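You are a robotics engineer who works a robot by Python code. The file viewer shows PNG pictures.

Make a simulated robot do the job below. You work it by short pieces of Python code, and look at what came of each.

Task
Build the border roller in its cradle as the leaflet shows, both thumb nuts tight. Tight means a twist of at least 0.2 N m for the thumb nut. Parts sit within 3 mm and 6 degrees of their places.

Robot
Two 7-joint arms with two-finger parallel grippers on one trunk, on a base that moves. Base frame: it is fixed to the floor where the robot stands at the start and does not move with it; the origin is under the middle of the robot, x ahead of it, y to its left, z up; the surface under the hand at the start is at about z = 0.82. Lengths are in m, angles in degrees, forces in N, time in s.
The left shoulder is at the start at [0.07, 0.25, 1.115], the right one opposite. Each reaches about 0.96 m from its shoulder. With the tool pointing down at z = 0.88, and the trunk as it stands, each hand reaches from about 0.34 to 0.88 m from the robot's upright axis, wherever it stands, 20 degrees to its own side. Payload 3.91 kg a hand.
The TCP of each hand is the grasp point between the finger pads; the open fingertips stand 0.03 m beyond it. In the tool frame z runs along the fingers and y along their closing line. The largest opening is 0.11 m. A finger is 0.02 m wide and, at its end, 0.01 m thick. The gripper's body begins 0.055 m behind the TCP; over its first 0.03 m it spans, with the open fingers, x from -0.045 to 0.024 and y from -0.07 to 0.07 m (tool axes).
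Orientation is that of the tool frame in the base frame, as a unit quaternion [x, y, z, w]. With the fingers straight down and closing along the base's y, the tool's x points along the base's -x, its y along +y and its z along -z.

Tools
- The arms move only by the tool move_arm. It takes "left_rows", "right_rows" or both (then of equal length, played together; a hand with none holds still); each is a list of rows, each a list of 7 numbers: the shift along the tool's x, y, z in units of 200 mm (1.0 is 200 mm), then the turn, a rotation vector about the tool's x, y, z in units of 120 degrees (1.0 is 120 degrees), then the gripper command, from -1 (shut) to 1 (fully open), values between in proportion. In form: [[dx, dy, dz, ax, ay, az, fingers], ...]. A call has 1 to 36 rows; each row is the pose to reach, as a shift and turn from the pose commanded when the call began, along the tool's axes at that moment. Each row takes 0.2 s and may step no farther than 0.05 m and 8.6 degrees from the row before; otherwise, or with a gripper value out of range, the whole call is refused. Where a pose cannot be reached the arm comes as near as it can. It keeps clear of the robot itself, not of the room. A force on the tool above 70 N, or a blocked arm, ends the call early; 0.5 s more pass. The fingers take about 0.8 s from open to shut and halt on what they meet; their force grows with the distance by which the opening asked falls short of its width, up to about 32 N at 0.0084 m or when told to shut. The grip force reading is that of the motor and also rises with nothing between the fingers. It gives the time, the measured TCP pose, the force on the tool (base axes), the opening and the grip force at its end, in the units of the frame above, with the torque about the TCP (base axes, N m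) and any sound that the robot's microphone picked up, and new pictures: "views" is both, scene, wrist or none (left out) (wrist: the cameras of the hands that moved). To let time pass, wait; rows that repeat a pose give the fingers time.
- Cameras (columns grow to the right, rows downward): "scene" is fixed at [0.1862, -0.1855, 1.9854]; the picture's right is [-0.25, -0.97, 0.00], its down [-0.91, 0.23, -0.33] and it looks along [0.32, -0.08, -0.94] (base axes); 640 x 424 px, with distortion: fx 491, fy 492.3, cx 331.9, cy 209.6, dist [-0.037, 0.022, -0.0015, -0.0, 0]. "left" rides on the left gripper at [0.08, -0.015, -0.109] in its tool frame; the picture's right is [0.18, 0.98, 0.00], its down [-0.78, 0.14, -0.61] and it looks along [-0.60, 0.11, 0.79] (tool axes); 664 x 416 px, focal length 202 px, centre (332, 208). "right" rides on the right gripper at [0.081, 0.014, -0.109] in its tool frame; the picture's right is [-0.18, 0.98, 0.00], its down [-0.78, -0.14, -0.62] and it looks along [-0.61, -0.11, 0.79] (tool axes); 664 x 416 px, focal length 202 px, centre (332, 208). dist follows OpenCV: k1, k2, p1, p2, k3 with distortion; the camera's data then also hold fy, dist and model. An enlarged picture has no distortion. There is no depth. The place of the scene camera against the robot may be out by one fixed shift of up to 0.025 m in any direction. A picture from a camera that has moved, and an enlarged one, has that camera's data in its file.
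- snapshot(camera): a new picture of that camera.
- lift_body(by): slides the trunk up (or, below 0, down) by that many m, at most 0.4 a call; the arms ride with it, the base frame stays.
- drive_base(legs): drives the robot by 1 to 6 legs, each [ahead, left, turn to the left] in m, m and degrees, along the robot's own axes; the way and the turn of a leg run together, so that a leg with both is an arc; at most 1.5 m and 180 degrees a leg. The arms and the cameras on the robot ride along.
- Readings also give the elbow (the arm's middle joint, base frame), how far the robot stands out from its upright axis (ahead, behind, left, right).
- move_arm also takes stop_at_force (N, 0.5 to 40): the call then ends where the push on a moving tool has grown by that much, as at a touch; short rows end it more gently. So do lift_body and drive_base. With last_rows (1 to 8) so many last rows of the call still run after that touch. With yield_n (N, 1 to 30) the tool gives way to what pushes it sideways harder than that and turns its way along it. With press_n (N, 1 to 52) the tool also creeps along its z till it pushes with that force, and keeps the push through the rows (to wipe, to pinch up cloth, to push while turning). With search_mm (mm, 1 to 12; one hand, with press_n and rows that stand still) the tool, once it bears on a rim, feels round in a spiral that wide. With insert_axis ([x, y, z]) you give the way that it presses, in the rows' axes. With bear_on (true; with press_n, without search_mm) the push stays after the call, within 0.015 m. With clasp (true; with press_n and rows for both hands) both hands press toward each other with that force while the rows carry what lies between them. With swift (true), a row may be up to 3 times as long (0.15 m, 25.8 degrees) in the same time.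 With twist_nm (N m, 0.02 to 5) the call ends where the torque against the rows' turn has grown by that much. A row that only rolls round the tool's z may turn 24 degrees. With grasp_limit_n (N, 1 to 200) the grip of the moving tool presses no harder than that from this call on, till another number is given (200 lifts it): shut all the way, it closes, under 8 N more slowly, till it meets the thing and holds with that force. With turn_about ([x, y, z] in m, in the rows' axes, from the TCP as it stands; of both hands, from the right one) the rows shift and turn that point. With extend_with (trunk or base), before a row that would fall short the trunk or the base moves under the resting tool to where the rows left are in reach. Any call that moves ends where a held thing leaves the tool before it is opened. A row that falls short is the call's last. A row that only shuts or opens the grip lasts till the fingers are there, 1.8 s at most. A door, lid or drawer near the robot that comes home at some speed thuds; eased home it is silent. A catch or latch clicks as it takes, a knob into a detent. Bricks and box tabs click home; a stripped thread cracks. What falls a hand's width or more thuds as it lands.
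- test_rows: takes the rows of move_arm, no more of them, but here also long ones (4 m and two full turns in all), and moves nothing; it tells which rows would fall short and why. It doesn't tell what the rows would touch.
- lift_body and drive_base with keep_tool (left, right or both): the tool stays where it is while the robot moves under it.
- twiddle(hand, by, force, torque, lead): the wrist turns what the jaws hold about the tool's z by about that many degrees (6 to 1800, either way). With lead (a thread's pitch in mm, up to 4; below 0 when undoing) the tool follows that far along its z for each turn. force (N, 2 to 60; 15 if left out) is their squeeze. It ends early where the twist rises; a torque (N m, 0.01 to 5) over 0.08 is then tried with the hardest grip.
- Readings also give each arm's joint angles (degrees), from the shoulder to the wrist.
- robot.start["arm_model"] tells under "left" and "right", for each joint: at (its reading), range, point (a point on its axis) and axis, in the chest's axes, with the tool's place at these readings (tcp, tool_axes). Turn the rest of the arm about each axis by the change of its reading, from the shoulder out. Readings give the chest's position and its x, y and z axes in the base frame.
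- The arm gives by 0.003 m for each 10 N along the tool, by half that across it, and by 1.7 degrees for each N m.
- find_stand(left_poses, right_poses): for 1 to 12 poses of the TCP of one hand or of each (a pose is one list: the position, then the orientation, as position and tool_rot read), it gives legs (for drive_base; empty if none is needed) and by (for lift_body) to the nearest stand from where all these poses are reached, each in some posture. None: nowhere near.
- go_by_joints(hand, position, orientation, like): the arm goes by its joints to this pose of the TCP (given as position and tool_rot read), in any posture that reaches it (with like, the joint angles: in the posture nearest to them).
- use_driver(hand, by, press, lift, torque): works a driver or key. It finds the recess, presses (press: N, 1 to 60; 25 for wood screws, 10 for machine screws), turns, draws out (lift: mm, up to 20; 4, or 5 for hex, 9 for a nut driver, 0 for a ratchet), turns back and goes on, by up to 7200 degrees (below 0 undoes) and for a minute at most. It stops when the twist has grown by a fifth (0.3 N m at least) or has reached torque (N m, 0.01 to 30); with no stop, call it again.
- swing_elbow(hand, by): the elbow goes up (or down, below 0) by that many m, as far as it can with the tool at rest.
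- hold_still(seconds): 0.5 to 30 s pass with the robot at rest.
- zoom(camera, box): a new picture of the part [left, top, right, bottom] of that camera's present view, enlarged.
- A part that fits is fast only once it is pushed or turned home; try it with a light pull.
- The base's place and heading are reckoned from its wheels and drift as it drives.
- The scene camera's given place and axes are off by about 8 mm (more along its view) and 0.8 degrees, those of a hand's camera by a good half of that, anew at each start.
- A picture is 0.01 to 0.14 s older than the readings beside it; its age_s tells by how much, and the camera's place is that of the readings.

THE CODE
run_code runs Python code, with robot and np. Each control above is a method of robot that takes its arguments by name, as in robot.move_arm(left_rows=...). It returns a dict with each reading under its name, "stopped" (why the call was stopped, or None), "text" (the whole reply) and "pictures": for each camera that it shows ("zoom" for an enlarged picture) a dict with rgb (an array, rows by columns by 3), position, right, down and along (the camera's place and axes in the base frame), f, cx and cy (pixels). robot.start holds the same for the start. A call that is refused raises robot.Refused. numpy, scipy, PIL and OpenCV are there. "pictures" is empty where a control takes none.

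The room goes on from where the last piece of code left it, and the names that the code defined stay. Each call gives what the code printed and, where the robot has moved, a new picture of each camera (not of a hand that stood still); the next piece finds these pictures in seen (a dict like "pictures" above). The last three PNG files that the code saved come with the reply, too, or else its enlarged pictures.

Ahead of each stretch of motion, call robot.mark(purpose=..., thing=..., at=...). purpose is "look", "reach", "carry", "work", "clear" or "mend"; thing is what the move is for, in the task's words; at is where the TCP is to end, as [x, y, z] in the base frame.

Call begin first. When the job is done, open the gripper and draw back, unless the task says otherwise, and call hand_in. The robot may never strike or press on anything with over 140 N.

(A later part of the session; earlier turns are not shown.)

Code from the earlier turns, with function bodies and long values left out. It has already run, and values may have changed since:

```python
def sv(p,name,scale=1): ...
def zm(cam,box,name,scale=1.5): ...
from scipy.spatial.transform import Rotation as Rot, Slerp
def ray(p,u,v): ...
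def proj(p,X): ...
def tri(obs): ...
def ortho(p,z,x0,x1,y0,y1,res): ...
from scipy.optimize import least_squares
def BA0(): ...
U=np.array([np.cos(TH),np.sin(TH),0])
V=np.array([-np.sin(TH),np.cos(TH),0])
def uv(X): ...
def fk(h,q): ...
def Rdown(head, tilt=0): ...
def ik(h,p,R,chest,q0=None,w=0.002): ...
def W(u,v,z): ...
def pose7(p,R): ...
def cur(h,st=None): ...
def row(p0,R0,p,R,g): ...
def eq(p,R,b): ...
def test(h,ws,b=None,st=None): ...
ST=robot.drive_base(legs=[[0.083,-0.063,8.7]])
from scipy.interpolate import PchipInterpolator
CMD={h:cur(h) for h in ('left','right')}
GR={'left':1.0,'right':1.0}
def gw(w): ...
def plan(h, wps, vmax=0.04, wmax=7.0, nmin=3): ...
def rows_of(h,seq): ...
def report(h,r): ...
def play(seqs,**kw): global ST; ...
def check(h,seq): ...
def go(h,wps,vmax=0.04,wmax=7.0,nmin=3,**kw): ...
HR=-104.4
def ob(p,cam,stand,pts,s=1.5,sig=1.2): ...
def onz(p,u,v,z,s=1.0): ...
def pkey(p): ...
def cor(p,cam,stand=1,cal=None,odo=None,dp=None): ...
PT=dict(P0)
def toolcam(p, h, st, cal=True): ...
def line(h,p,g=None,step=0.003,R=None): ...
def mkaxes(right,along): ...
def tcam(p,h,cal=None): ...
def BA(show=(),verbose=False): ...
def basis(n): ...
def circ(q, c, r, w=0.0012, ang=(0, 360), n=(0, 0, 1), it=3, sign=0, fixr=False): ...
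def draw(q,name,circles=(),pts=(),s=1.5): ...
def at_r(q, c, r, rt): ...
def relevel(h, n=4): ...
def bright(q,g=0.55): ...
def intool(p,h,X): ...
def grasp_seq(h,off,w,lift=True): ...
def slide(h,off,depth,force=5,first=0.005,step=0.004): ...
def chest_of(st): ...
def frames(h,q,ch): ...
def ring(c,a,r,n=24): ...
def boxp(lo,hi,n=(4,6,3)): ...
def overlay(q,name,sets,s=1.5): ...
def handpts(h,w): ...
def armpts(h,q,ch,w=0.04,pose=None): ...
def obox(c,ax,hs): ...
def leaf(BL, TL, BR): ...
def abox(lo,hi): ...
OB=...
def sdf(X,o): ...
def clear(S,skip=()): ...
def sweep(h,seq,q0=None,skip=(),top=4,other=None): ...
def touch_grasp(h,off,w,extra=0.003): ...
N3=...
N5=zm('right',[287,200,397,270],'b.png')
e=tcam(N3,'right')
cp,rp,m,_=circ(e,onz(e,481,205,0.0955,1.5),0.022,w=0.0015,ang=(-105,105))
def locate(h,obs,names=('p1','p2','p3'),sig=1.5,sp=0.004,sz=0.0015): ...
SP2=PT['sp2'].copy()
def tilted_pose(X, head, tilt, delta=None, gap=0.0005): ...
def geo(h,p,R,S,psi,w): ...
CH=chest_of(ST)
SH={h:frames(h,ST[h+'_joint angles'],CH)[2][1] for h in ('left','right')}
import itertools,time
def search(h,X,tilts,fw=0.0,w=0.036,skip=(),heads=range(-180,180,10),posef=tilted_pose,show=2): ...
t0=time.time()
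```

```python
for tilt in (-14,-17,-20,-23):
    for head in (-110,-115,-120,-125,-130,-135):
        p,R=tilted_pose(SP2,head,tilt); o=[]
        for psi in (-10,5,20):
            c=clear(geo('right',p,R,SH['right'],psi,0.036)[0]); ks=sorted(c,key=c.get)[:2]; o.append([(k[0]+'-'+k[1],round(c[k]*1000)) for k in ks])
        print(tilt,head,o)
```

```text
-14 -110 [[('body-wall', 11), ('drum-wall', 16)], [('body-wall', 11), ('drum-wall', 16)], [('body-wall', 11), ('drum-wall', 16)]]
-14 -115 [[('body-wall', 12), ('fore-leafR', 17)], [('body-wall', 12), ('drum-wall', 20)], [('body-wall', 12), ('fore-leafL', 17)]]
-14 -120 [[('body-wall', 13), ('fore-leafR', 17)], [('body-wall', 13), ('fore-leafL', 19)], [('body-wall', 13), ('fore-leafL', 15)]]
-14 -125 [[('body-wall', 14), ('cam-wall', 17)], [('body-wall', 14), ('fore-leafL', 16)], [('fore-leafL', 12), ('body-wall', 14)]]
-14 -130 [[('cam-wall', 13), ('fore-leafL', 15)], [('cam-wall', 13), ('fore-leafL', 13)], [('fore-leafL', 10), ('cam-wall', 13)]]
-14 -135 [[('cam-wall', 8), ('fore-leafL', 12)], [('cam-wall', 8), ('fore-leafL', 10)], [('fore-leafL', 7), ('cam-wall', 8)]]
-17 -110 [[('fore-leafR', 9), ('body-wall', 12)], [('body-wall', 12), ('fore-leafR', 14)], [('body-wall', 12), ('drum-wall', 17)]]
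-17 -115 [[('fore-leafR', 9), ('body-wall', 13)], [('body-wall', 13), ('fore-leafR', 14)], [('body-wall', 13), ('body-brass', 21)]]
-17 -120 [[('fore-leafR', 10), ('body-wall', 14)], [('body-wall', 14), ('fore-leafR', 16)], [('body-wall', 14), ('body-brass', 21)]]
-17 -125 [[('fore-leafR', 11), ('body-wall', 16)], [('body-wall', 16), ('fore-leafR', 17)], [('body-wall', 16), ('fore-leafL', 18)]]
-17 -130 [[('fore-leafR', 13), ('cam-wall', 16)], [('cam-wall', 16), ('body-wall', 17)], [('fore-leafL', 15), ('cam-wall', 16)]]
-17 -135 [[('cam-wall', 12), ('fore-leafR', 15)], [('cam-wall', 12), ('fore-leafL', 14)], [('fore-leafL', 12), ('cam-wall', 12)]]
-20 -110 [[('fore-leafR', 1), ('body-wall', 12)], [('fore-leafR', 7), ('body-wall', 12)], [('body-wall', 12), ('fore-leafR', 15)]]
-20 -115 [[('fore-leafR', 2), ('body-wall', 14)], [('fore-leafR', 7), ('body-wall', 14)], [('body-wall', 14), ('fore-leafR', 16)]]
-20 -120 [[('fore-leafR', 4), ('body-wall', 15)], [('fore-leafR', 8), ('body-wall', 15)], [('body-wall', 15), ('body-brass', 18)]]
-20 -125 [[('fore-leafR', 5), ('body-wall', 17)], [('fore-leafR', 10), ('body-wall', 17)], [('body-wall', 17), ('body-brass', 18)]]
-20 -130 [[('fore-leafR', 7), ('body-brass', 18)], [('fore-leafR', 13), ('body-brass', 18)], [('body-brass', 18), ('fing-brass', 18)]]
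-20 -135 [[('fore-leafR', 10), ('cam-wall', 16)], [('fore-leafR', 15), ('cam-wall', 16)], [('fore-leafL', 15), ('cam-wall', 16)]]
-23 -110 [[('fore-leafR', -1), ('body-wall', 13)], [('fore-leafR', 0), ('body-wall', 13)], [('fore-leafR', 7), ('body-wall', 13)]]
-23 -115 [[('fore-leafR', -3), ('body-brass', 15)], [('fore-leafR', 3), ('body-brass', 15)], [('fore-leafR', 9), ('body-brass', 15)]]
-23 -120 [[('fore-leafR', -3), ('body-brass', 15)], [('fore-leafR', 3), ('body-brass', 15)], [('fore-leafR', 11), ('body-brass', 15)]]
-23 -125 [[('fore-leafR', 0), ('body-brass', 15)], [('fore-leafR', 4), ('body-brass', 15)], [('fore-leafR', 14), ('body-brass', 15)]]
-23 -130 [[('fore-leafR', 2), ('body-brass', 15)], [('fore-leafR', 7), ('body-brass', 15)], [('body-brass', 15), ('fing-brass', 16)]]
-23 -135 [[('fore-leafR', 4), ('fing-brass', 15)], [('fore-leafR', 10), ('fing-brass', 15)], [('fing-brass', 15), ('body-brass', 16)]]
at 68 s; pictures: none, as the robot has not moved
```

```python
from scipy.optimize import minimize
HS,TS=-126,-16
pS,RS=tilted_pose(SP2,HS,TS); print(uv(pS))
def clr(p,R,w,psi=3,skip=()):
    g=geo('right',p,R,SH['right'],psi,w)
    if g is None: return {('reach','x'):-0.05}
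    return clear(g[0],skip)
def optpath(a,b,x0,w,skip=(),cap=0.035,iters=500,seed=0):
    # a,b: (u,v,z,head,tilt); x0: inner waypoints
    rng=np.random.default_rng(seed); x=np.array(x0,float)
    def cost(x,verbose=False):
        P=np.vstack([a,x,b]); d=np.linalg.norm(np.diff(P*[1,1,1,0.005,0.005],axis=0),axis=1); s=np.r_[0,np.cumsum(d)]
        Q=PchipInterpolator(s,P)(np.linspace(0,s[-1],22)); cs=[]
        for q in Q:
            c=clr(W(*q[:3]),Rdown(q[3],q[4]),w,skip=skip); k=min(c,key=c.get); cs.append(c[k])
            if verbose: print(np.round(q,3),k,round(c[k]*1000))
        cs=np.array(cs); return (np.maximum(cap-cs,0)**2).sum()*1e4/22*3+(np.maximum(0.014-cs,0)).sum()*1e3+s[-1]*4
    c0=cost(x)
    for i in range(iters):
        y=x.copy(); j=rng.integers(len(x)); y[j]+=rng.normal(size=5)*[0.012,0.012,0.015,6,3]*rng.choice([0.3,1])*(rng.random(5)<0.6)
        c=cost(y)
        if c<c0: x,c0=y,c
    cost(x,True); return x
a=np.array([0.53,0.22,0.99,-110,-4]); b=np.r_[uv(pS)+[0,-0.004,0.02],HS,TS]
t0=time.time()
XP=optpath(a,b,[[0.70,0.0,1.07,-135,-10],[0.85,-0.02,1.06,-135,-12],[0.90,0.06,0.94,-128,-15]],0.04,iters=700); print(XP,time.time()-t0)
```

```text
[0.9176 0.1103 0.8521]
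[   0.53    0.22    0.99 -110.     -4.  ] ('fing', 'handle') 77
[   0.547    0.192    1.005 -112.367   -4.654] ('fing', 'handle') 94
[   0.566    0.166    1.019 -114.599   -5.296] ('fing', 'handle') 111
[   0.586    0.141    1.031 -116.664   -5.925] ('fing', 'strutL') 111
[   0.607    0.117    1.041 -118.531   -6.543] ('fing', 'strutL') 116
[   0.629    0.096    1.049 -120.166   -7.149] ('fing', 'leafL') 103
[   0.653    0.076    1.056 -121.538   -7.745] ('fing', 'leafL') 86
[   0.677    0.058    1.061 -122.613   -8.33 ] ('fing', 'leafL') 67
[   0.702    0.042    1.064 -123.361   -8.905] ('fing', 'leafL') 48
[   0.728    0.028    1.066 -123.749   -9.47 ] ('fing', 'leafL') 35
[   0.756    0.015    1.065 -123.82   -10.028] ('fing', 'leafL') 34
[   0.792    0.003    1.063 -123.854  -10.585] ('fing', 'leafL') 34
[   0.83    -0.009    1.059 -123.88   -11.127] ('body', 'leafR') 41
[   0.863   -0.018    1.054 -123.899  -11.642] ('body', 'leafR') 41
[   0.885   -0.022    1.048 -123.91   -12.116] ('body', 'leafR') 41
[   0.893   -0.017    1.036 -123.914  -12.518] ('body', 'wall') 38
[   0.899    0.001    1.013 -123.916  -12.843] ('body', 'wall') 32
[   0.904    0.026    0.984 -123.917  -13.161] ('body', 'leafL') 28
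[   0.908    0.052    0.953 -123.92   -13.545] ('body', 'leafL') 24
[   0.911    0.072    0.926 -123.985  -14.082] ('body', 'wall') 21
[   0.915    0.09     0.899 -124.785  -14.939] ('drum', 'leafL') 16
[   0.918    0.106    0.872 -126.     -16.   ] ('fore', 'leafL') 15
[[   0.7379    0.023     1.0657 -123.7954   -9.6856]
 [   0.8872   -0.0219    1.0459 -123.9111  -12.2185]
 [   0.9101    0.0668    0.934  -123.9235  -13.8861]] 113.91853857040405
at 68 s; pictures: none, as the robot has not moved
```

```python
p0,R=CMD['right']; POST1R=p0+R@np.array([-0.001,0.0002,0]); print(uv(POST1R))
GR['right']=gw(0.064)
def wp(q,w): return (W(*q[:3]),Rdown(q[3],q[4]),gw(w))
s=plan('right',[(p0+[0,0,0.05],R,gw(0.064)),wp([0.50,0.32,0.975,-106,-1],0.06),wp([0.607,0.117,1.045,-118.5,-6.5],0.045),wp([0.738,0.02,1.068,-123.8,-9.7],0.036),wp([0.86,-0.018,1.055,-124,-11.6],0.036),wp([0.892,-0.012,1.032,-124,-12.5],0.036)],vmax=0.035)
sweep('right',s); t=check('right',s); print(t)
if 'every row' in t:
    robot.mark(purpose='reach',thing='second spacer',at=list(pS))
    r=play({'right':[(p0,R,gw(0.064))]*2+s})
    CH=chest_of(ST); c=clear(armpts('right',ST['right_joint angles'],CH,0.036,cur('right'))); print([(k,round(c[k]*1000)) for k in sorted(c,key=c.get)[:5]], uv(np.array(ST['right_elbow'])))
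    zm('scene',[88,232,195,303],'c.png');
```

```text
[0.4872 0.3885 0.8861]
right 22 rows; ik err 0.0 end q [ 93.  40. -80.  71. -88.  90. -16.] [(('body', 'leafR'), 36, 18), (('fing', 'leafL'), 38, 15), (('body', 'wall'), 39, 21), (('cam', 'wall'), 43, 21)]
every row is in reach
right t 73.8 stop None | uvz [ 0.8937 -0.012   1.0303] res mm [ 1.7 -0.  -1.7] deg [-0.28  0.   -0.  ] F uvz [0.4 0.3 0.8] M [-0.03, 0.02, 0.0] w 0.0359 gf 0.0 q [93.4, 40.4, -80.0, 71.8, -88.3, 90.3, -15.4]
    ["right joints allow a turn about the tool's z of: [180.0, -150.0]"]
[(('body', 'wall'), 38), (('cam', 'wall'), 42), (('body', 'leafL'), 44), (('drum', 'wall'), 48), (('body', 'leafR'), 50)] [ 0.6512 -0.3377  1.1382]
at 74 s; pictures: scene, right, c.png
```

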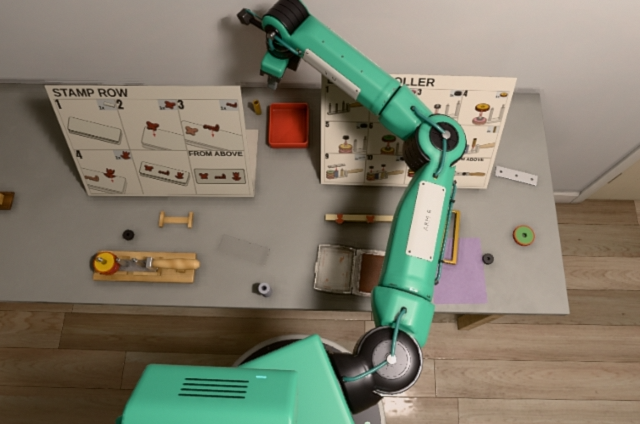

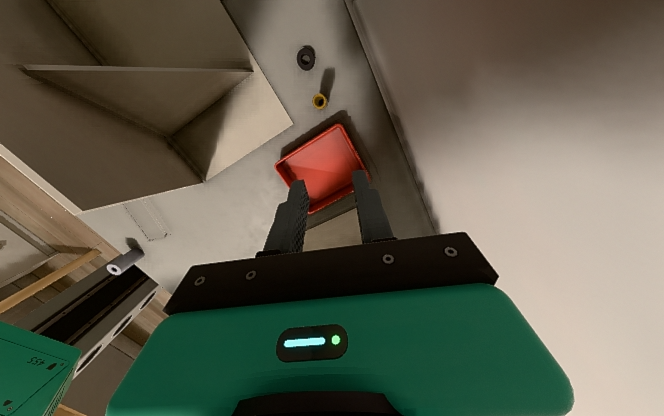

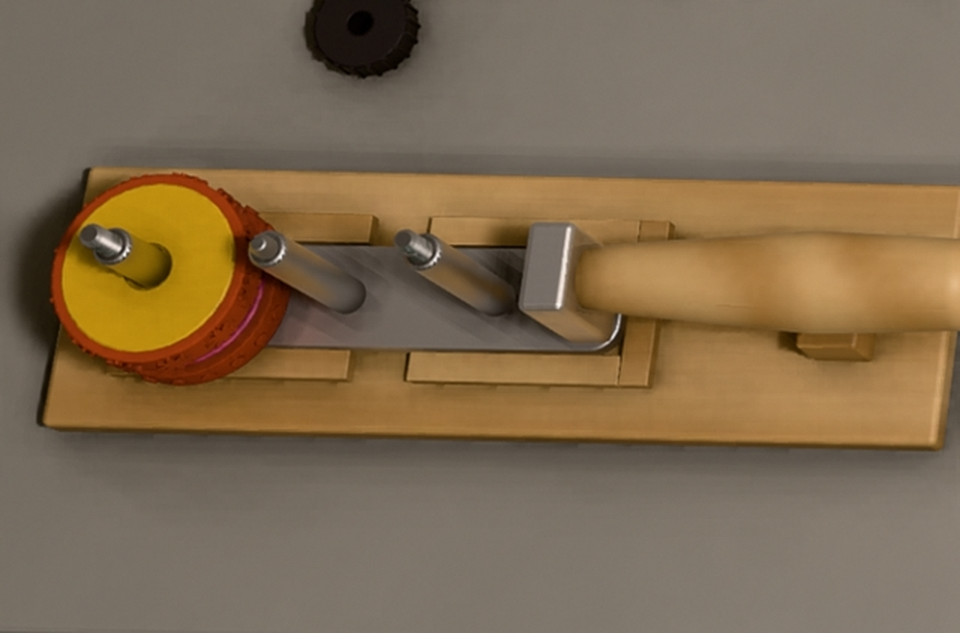

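```python
def wcam(p,h,pose=None):
    P,R=pose or cur(h); q=tcam(p,h); q['position']=P+R@q['position']
    for k in ('right','down','along'): q[k]=R@q[k]
    return q
O1=zm('right',[210,20,400,140],'a.png'); O2=zm('right',[0,0,300,220],'b.png')
PO=cur('right'); w=wcam(seen['right'],'right')
for n,(u,v,z) in dict(ribfoot=(252,70,0.823),ribfront=(170,135,0.824),basecorner=(292,124,0.823),wall1=(343,0,0.82),wall2=(432,225,0.82),sp=(306,57,0.8275),brass=(320,101,0.8705),lBR=(203,182,0.824)).items(): print(n,uv(onz(w,u,v,z)))
o,d=ray(w,23,68); X=uv(onz(w,252,70,0.823)); print('ribtop',uv(o+d*(X[1]-o@V)/(d@V)))
o,d=ray(w,76,212); print('leaf TR',uv(o+d*(0.056-o@V)/(d@V)))
```

```text
ribfoot [0.8487 0.1433 0.823 ]
ribfront [0.6797 0.1407 0.824 ]
basecorner [0.8581 0.0585 0.823 ]
wall1 [0.9926 0.1444 0.82  ]
wall2 [ 0.9886 -0.2171  0.82  ]
sp [0.922  0.1171 0.8275]
brass [0.9137 0.0601 0.8705]
lBR [0.6691 0.0578 0.824 ]
ribtop [0.7863 0.1433 1.0253]
leaf TR [0.8285 0.056  1.0913]
at 74 s; pictures: a.png, b.png
```

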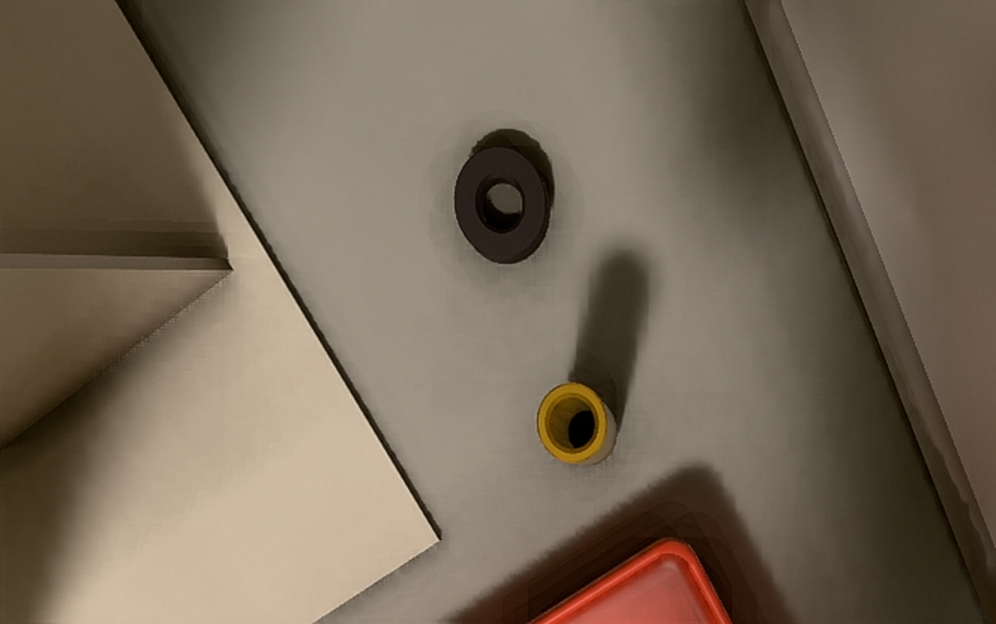

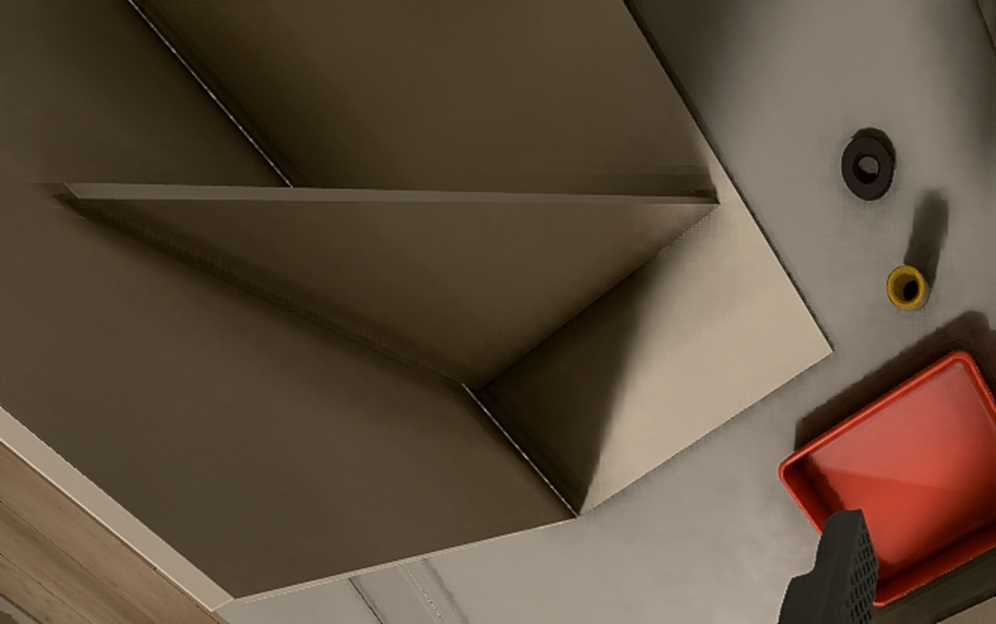

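```python
w=wcam(O2,'right'); print(proj(w,PT['lL_TR'])*1.5)
OB.pop('strutL',None); d=np.array([-0.063,0,0.202]); L=np.linalg.norm(d); d/=L; nn=np.array([d[2],0,-d[0]])
OB['ribL']=obox(np.array([0.8175,0.145,0.924])-nn*0.02,[d,[0,1,0],nn],[L/2,0.004,0.02])
OB['leafL']=leaf((0.670,0.056,0.823),(0.821,0.056,1.085),(0.669,0.477,0.823))
w1=wcam(O1,'right'); SP2=onz(w1,502,205,0.8275,1.5); print(uv(SP2)); SP2[2]=0.82; BR=onz(w1,573,423,0.8705,1.5); print(uv(BR))
pS,RS=tilted_pose(SP2,HS,TS); print(uv(pS))
s=plan('right',[wp([0.905,0.03,0.98,-124,-13.5],0.036),wp([0.913,0.075,0.924,-124.5,-14.5],0.036),(pS+[0,0,0.04]-0.012*V-0.002*U,Rdown(HS,-15.7),gw(0.036)),(pS+[0,0,0.012],RS,gw(0.036))],vmax=0.018)
sweep('right',s,top=6); t=check('right',s); print(t)
```

```text
[[231.4833 607.7211]]
[0.9203 0.115  0.8275]
[0.9129 0.0602 0.8705]
[0.9188 0.1112 0.8521]
right 14 rows; ik err 0.0 end q [ 81.  24. -83.  53. -94.  73. -17.] [(('drum', 'leafL'), 11, 10), (('fore', 'leafL'), 13, 11), (('body', 'wall'), 14, 13), (('fore', 'leafR'), 16, 7), (('cam', 'wall'), 17, 13), (('fing', 'brass'), 17, 9)]
every row is in reach
at 74 s; pictures: scene
```

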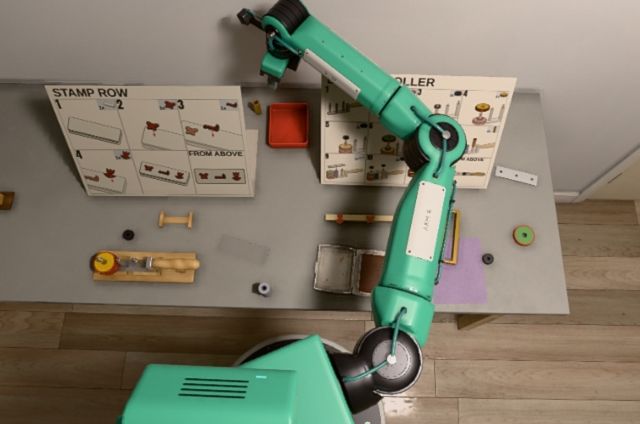

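```python
z=robot.zoom(camera='scene',box=[225,0,385,110])['pictures']['zoom']
A=armpts('right',ST['right_joint angles'],CH,0.036,cur('right')); overlay(cor(z,'scene'),'a.png',[{k:A[k] for k in ('cam','drum','fore','body')}])
```

```text
at 74 s; pictures: a.png
```

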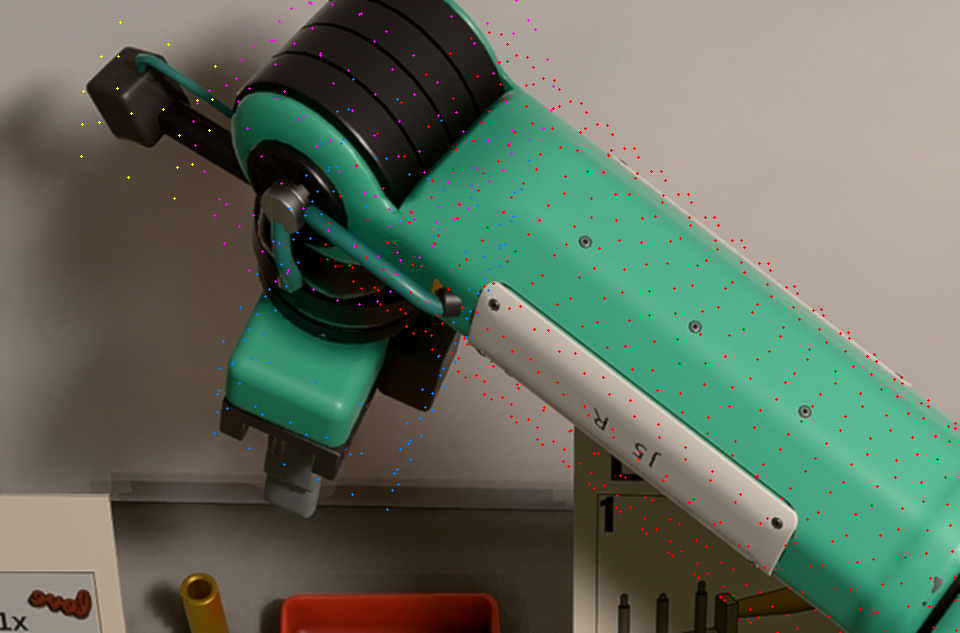

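```python
r=play({'right':s})
def now(h='right',skip=()):
    c=clear(armpts(h,ST[h+'_joint angles'],chest_of(ST),ST[h+'_width'],cur(h)),skip); print([(k,round(c[k]*1000)) for k in sorted(c,key=c.get)[:5]], uv(np.array(ST[h+'_elbow'])))
now()
O3=zm('right',[277,140,387,210],'a.png'); zm('scene',[205,30,365,140],'c.png')
w=bright(wcam(O3,'right')); c2,r2,m,_=circ(w,SP2+[0,0,0.0077],0.0064,w=0.002); print(uv(c2),r2,m); draw(w,'b.png',[(c2,r2)])
```

```text
right t 77.0 stop None | uvz [0.9188 0.1111 0.8644] res mm [ 0.1 -0.1  0.3] deg [-0.02  0.26 -0.07] F uvz [0.2 0.3 0. ] M [0.02, 0.02, -0.01] w 0.0359 gf 0.0 q [81.3, 24.1, -82.6, 54.4, -94.3, 73.1, -16.0]
    ["right joints allow a turn about the tool's z of: [190.0, -150.0]"]
[(('body', 'wall'), 14), (('fore', 'leafR'), 15), (('fore', 'leafL'), 16), (('cam', 'wall'), 16), (('drum', 'leafL'), 22)] [ 0.6617 -0.2236  1.0592]
[0.9198 0.1152 0.8277] 0.006498990488151823 1.7948151592881746e-05
at 77 s; pictures: scene, right, a.png, c.png, b.png
```

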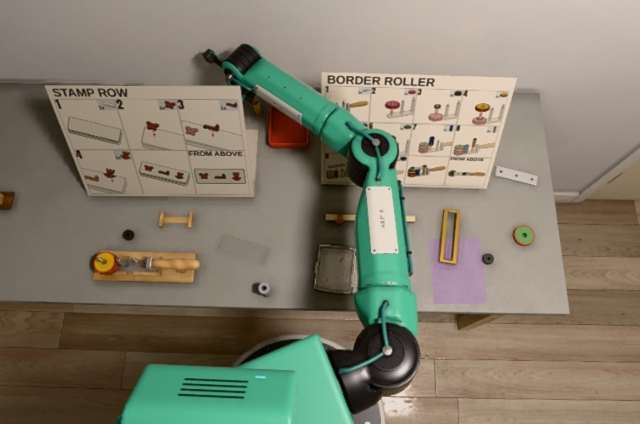

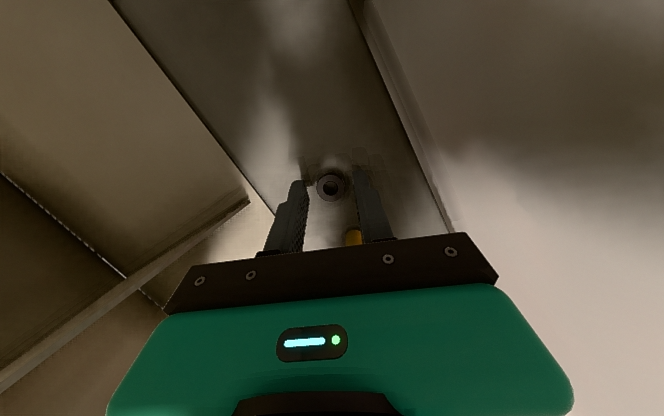

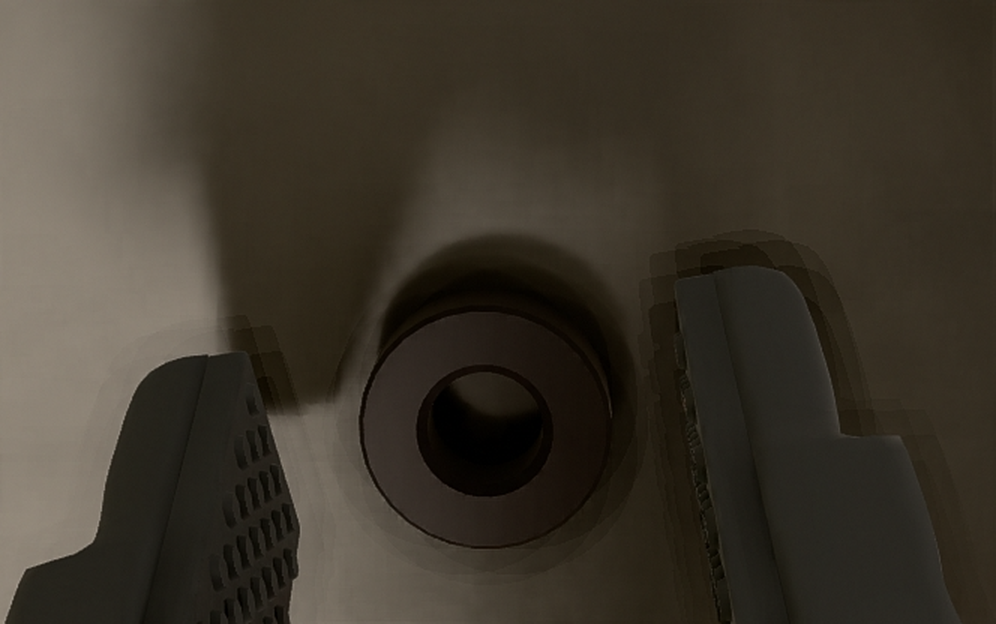

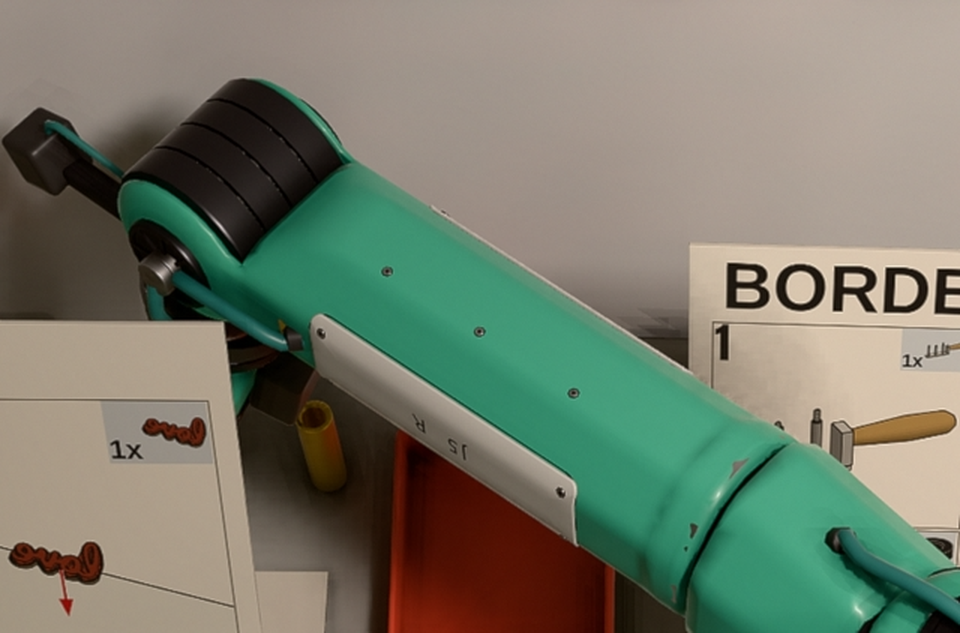

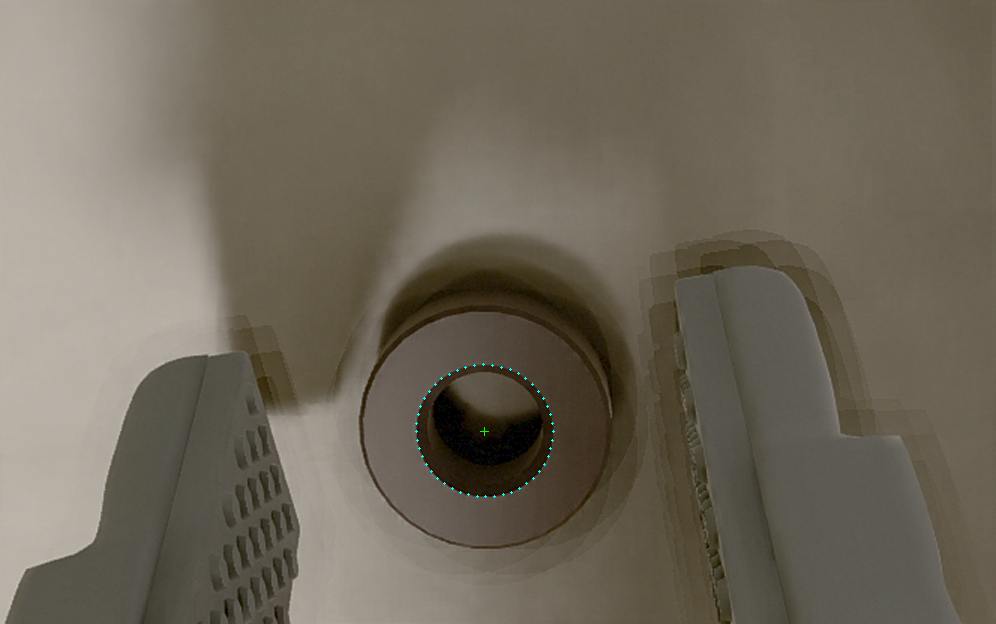

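```python
p0,R=CMD['right']; pxy=p0-0.0005*U
seq=[(pxy-[0,0,d],R,gw(0.034)) for d in (0.005,0.009,0.0105,0.012,0.0135,0.015)]; pe=seq[-1][0]+[0,0,0.0003]
seq+=[(pe,R,gw(0.026)),(pe,R,gw(0.018)),(pe,R,-1),(pe,R,-1),(pe,R,-1),(pe+[0,0,0.002],R,-1),(pe+[0,0,0.006],R,-1),(pe+[0,0,0.012],R,-1)]
r=play({'right':seq},stop_at_force=3,last_rows=8)
CMD['right']=(np.r_[pxy[:2],cur('right')[0][2]],R)
O4=zm('right',[277,150,387,220],'a.png')
NS=RS.T@np.array([0,0,1.]); CS0=RS.T@(SP2+[0,0,0.0077]-pS); print(NS,CS0)
e=bright(tcam(O4,'right')); cS,r2,m,_=circ(e,CS0,0.0064,w=0.002,n=NS); print(cS,r2,m); c3,r3,m,_=circ(e,cS,0.0112,w=0.0004,n=NS); print(c3,r3,m); draw(e,'a.png',[(cS,r2,NS),(c3,r3,NS),(cS-NS*0.007,0.0117,NS),(cS-NS*0.0067,0.0054,NS)])
```

```text
right t 81.1 stop None | uvz [0.9175 0.1118 0.8623] res mm [-0.8  0.6  0.9] deg [ 0.09  0.04 -0.03] F uvz [0.6 0.1 1.4] M [0.01, 0.03, -0.01] w 0.0221 gf 31.9 q [81.1, 24.1, -82.6, 54.7, -94.5, 72.7, -15.8]
    ["right joints allow a turn about the tool's z of: [190.0, -150.0]", 'a touch in row 7; it went on from row 8']
[ 0.2756  0.     -0.9613] [-0.0027  0.      0.0246]
[-0.0031  0.      0.0245] 0.006512867932185411 2.1391528128087214e-05
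[-0.003   0.0001  0.0245] 0.011986796976715201 3.063021252641598e-05
at 81 s; pictures: scene, right, a.png
```

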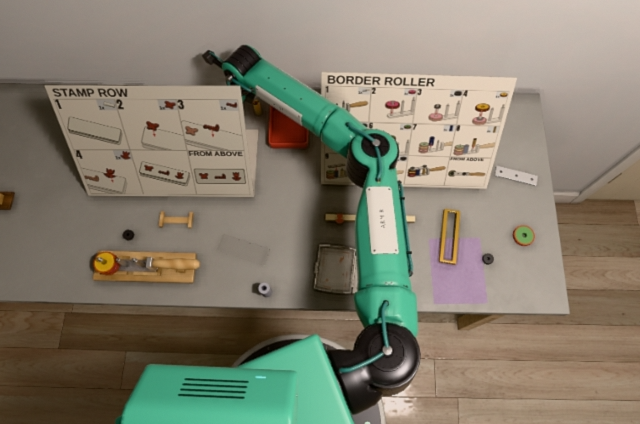

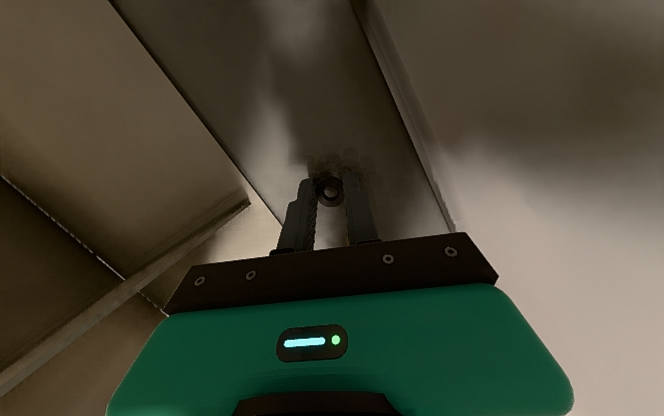

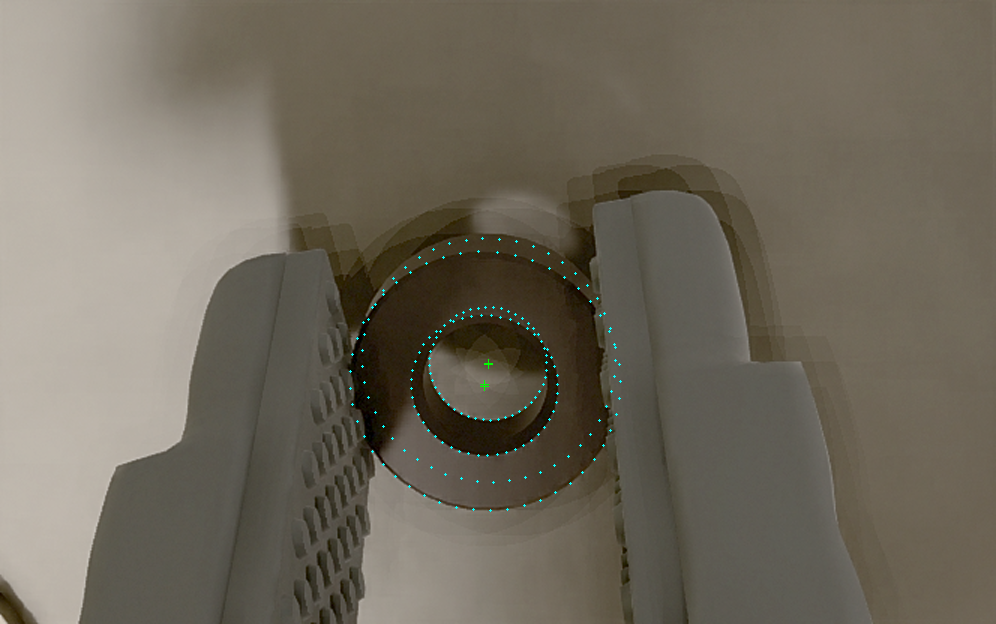

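```python
p0,R=CMD['right']; RP1=Rdown(HR,TS); tgt=np.r_[POST1R[:2],0.9195]-RP1@cS
def wg(q): return (W(*q[:3]),Rdown(q[3],q[4]),-1)
s1=plan('right',[(pS+[0,0,0.043]-0.011*V-0.002*U,Rdown(HS,-16),-1),wg([0.913,0.076,0.930,-124.5,-15]),wg([0.905,0.03,0.985,-124,-14]),wg([0.888,-0.012,1.04,-124,-13]),wg([0.85,-0.016,1.06,-124,-13]),wg([0.738,0.02,1.07,-123,-13]),wg([0.60,0.13,1.045,-116,-15]),(tgt+[0,0,0.035]-0.05*V,Rdown(-106,-16),-1),(tgt,RP1,-1)],vmax=0.026)
sweep('right',[(p,R_,gw(0.024)) for p,R_,g in s1],top=6); t=check('right',s1); print(t)
if 'every row' in t:
    robot.mark(purpose='carry',thing='second spacer',at=list(tgt-[0,0,0.0435]))
    r=play({'right':s1})
    O5=zm('right',[267,130,407,230],'a.png'); O6=zm('right',[200,60,480,260],'b.png')
```

```text
right 35 rows; ik err 0.0 end q [ 89.  -6. -87.  82. -97.  78.  21.] [(('fore', 'leafL'), 13, 1), (('drum', 'leafL'), 14, 1), (('body', 'wall'), 15, 0), (('fore', 'leafR'), 17, 0), (('cam', 'wall'), 18, 0), (('fing', 'brass'), 21, 2)]
every row is in reach
right t 88.6 stop None | uvz [0.4854 0.3863 0.9444] res mm [-1.8  1.6  0.5] deg [ 0.03 -0.23 -0.32] F uvz [0.5 0.4 0.2] M [0.0, 0.01, 0.01] w 0.0221 gf 31.5 q [88.3, -6.2, -86.7, 82.6, -98.7, 78.3, 22.5]
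    ["right joints allow a turn about the tool's z of: [150.0, -190.0]"]
at 89 s; pictures: scene, right, a.png, b.png
```

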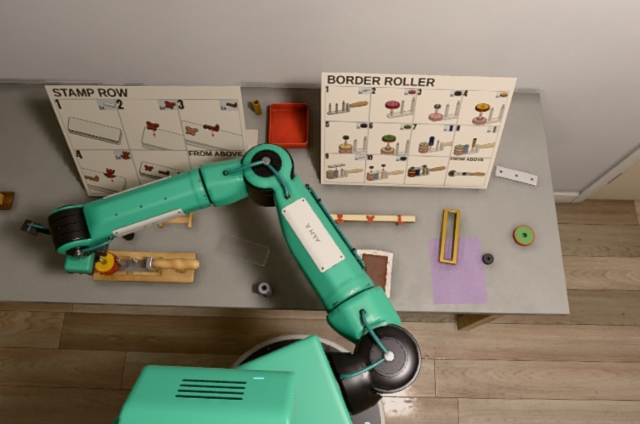

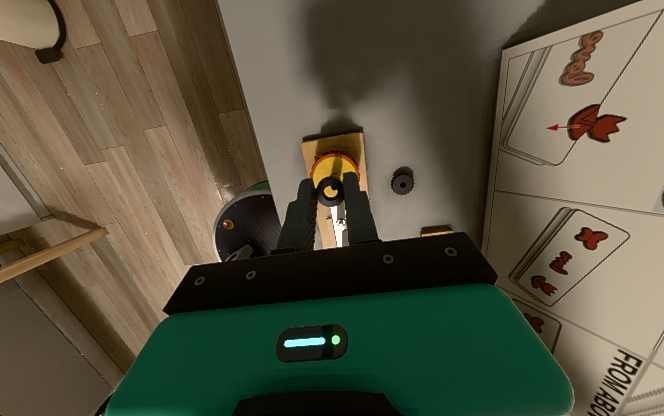

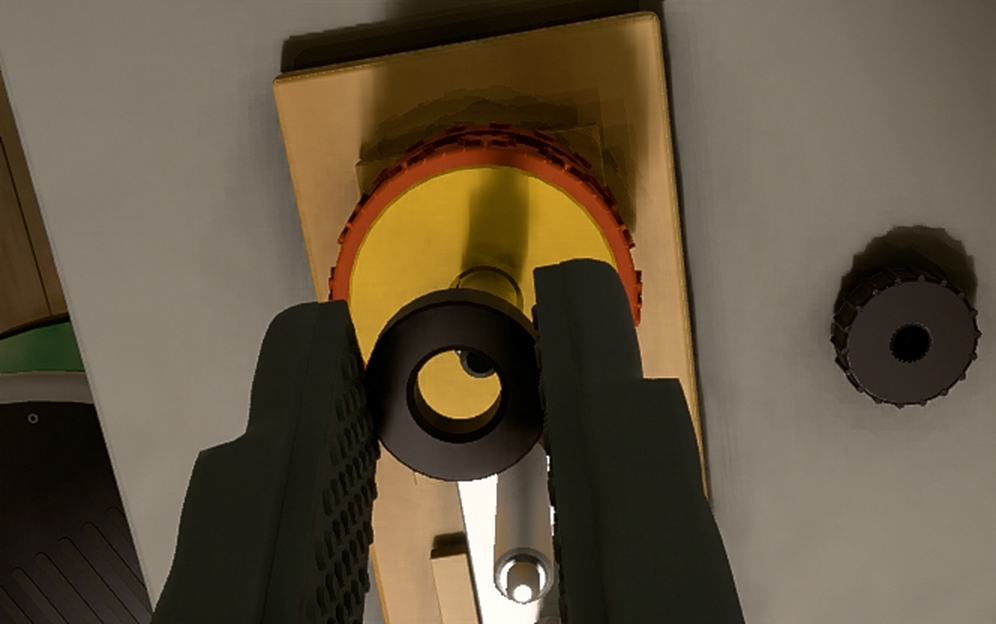

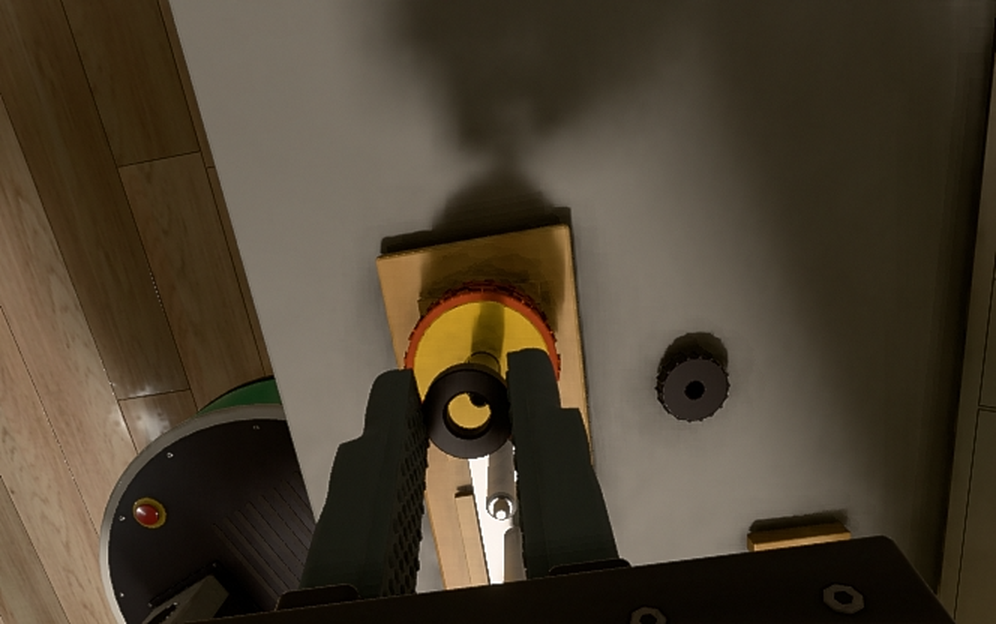

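```python
w=wcam(O5,'right'); cyl,ry,m,_=circ(w,np.r_[onz(w,490,305,0.8678,1.5)],0.022,w=0.0015,ang=(0,140)); print(uv(cyl),ry,m)
PT['yelOn']=np.r_[PT['p1s'][:2],0.8678]
o,(P,R)=locate('right',[(O5,dict(nutL=(910,343),p2s=(523,592),p1s=(480,360),fF=(598,125),yelOn=tuple(proj(w,cyl)[0]*1.5)))],names=('p1s','p2s','yelOn'))
e=bright(tcam(O5,'right')); cS2,r2,m,_=circ(e,cS,0.0065,w=0.0006,n=NS); print(cS2,r2,m)
d=R@(o['p1s']-cS2); print('to go uvz',uv(d))
draw(e,'a.png',[(cS2,r2,NS),(o['yelOn'],0.022,NS),(o['p1s']-NS*0.001,0.003,NS)])
```

```text
[0.4873 0.3889 0.8678] 0.02215210028863991 4.247932947144123e-05
pose fix mm [ 0.2 -3.2 -0.6] deg [0.37 0.13 0.16] res [-0.7 -0.6 -0.7 -0.3  0.4  1.6 -1.7 -1.5  2.4  0.3]
{'p1s': array([-0.0089,  0.0023,  0.0409]), 'p2s': array([-0.0492,  0.0019,  0.0372]), 'yelOn': array([-0.0186,  0.0023,  0.0738])}
[-0.0031  0.0001  0.0245] 0.006488572318732856 3.1187101962110424e-05
to go uvz [ 0.0022 -0.001  -0.0174]
at 89 s; pictures: a.png
```

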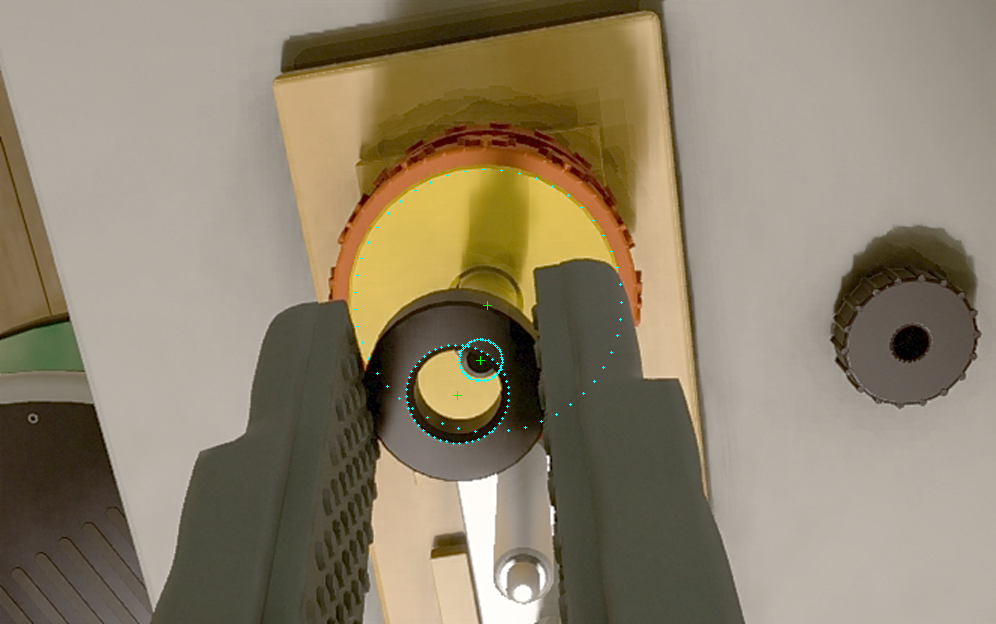

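```python
def slidew(h,du,dv,depth,force=4,first=0.005,step=0.004):
    p0,R=CMD[h]; p1=p0+du*U+dv*V; g=GR[h]
    seq=[(p1-[0,0,dz],R,g) for dz in np.r_[first*0.4,np.arange(first,depth,step),depth]]
    return play({h:seq},stop_at_force=force)
r=slidew('right',0.0022,-0.0009,0.047)
O7=zm('right',[250,130,430,250],'a.png')
P,R=cur('right'); print('ring top',uv(P+R@cS))
```

```text
right t 90.8 stop stopped in row 9 (right hand): the force on the tool changed by as much as was asked; the commanded pose now lies on the row's line, as far along as the tool got | uvz [0.4882 0.3841 0.9193] res mm [0. 0. 0.] deg [ 0.03 -0.23 -0.32] F uvz [ 0.4 -0.7 -0.2] M [-0.02, -0.02, -0.03] w 0.0221 gf 31.7 q [86.5, -5.8, -88.3, 82.5, -100.2, 76.6, 22.3]
    ["right joints allow a turn about the tool's z of: [170.0, -190.0]", "stopped in row 9 (right hand): the force on the tool changed by as much as was asked; the commanded pose now lies on the row's line, as far along as the tool got"]
ring top [0.4884 0.3879 0.8949]
at 91 s; pictures: scene, right, a.png
```

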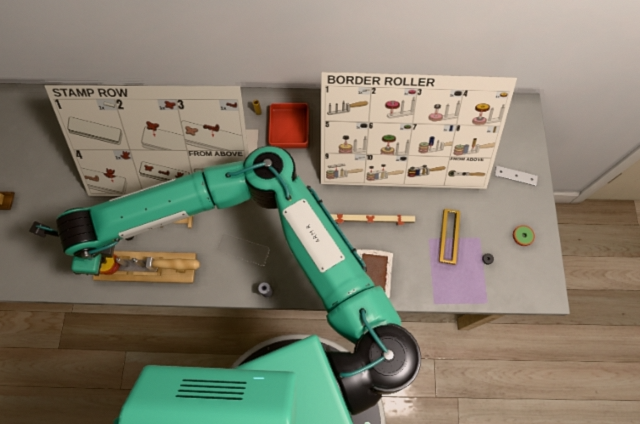

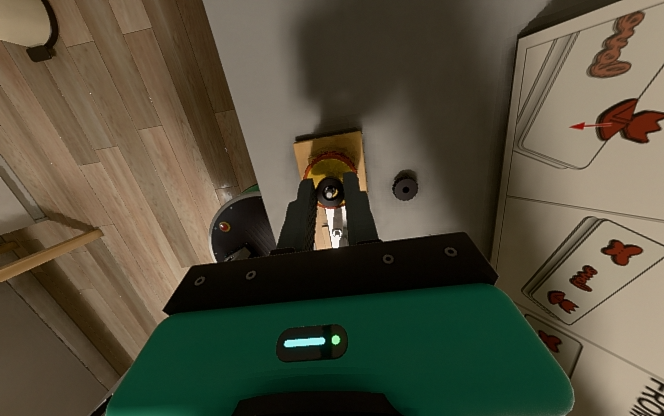

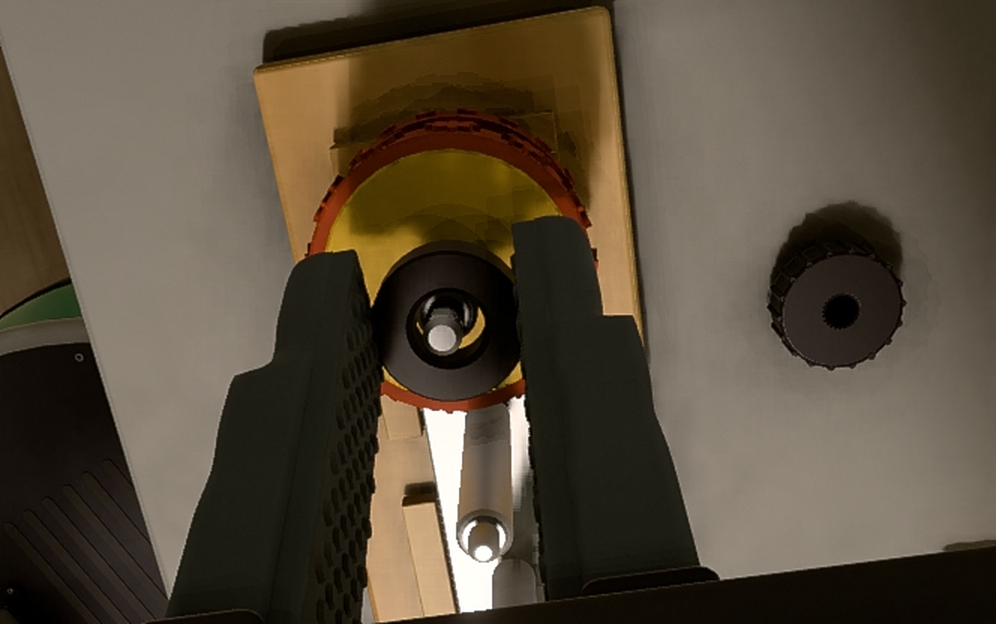

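```python
O8=zm('right',[277,155,387,225],'b.png')
e=bright(tcam(O8,'right')); cS2,r2,m,_=circ(e,cS,0.012,w=0.0006,n=NS,ang=(110,250),fixr=True); print(cS2,r2,m)
e7=tcam(O7,'right')
o,(P,R)=locate('right',[(O7,dict(nutL=(841,311),p2s=(483,553),p1s=(442,337),fF=(554,112),fN=(331,147)))],names=('p1s','p2s','yelOn'))
print('to go uvz',uv(R@(o['p1s']-cS2)))
draw(e,'a.png',[(cS2,r2,NS),(cS2,0.0065,NS),(o['p1s']-NS*0.001,0.003,NS),(o['p1s']-NS*0.0145,0.005,NS)])
```

```text
[-0.0029  0.0001  0.0245] 0.012 6.117504613783152e-05
pose fix mm [ 0.  -2.4  0.4] deg [ 0.29 -0.09  0.28] res [ 0.2 -0.6  0.2 -1.  -0.1  2.1 -0.3 -2.   0.1  1. ]
{'p1s': array([-0.0007, -0.0005,  0.0181]), 'p2s': array([-0.0409, -0.001 ,  0.0144]), 'yelOn': array([-0.0104, -0.0007,  0.051 ])}
to go uvz [-0.0006  0.0003  0.0068]
at 91 s; pictures: b.png, a.png
```

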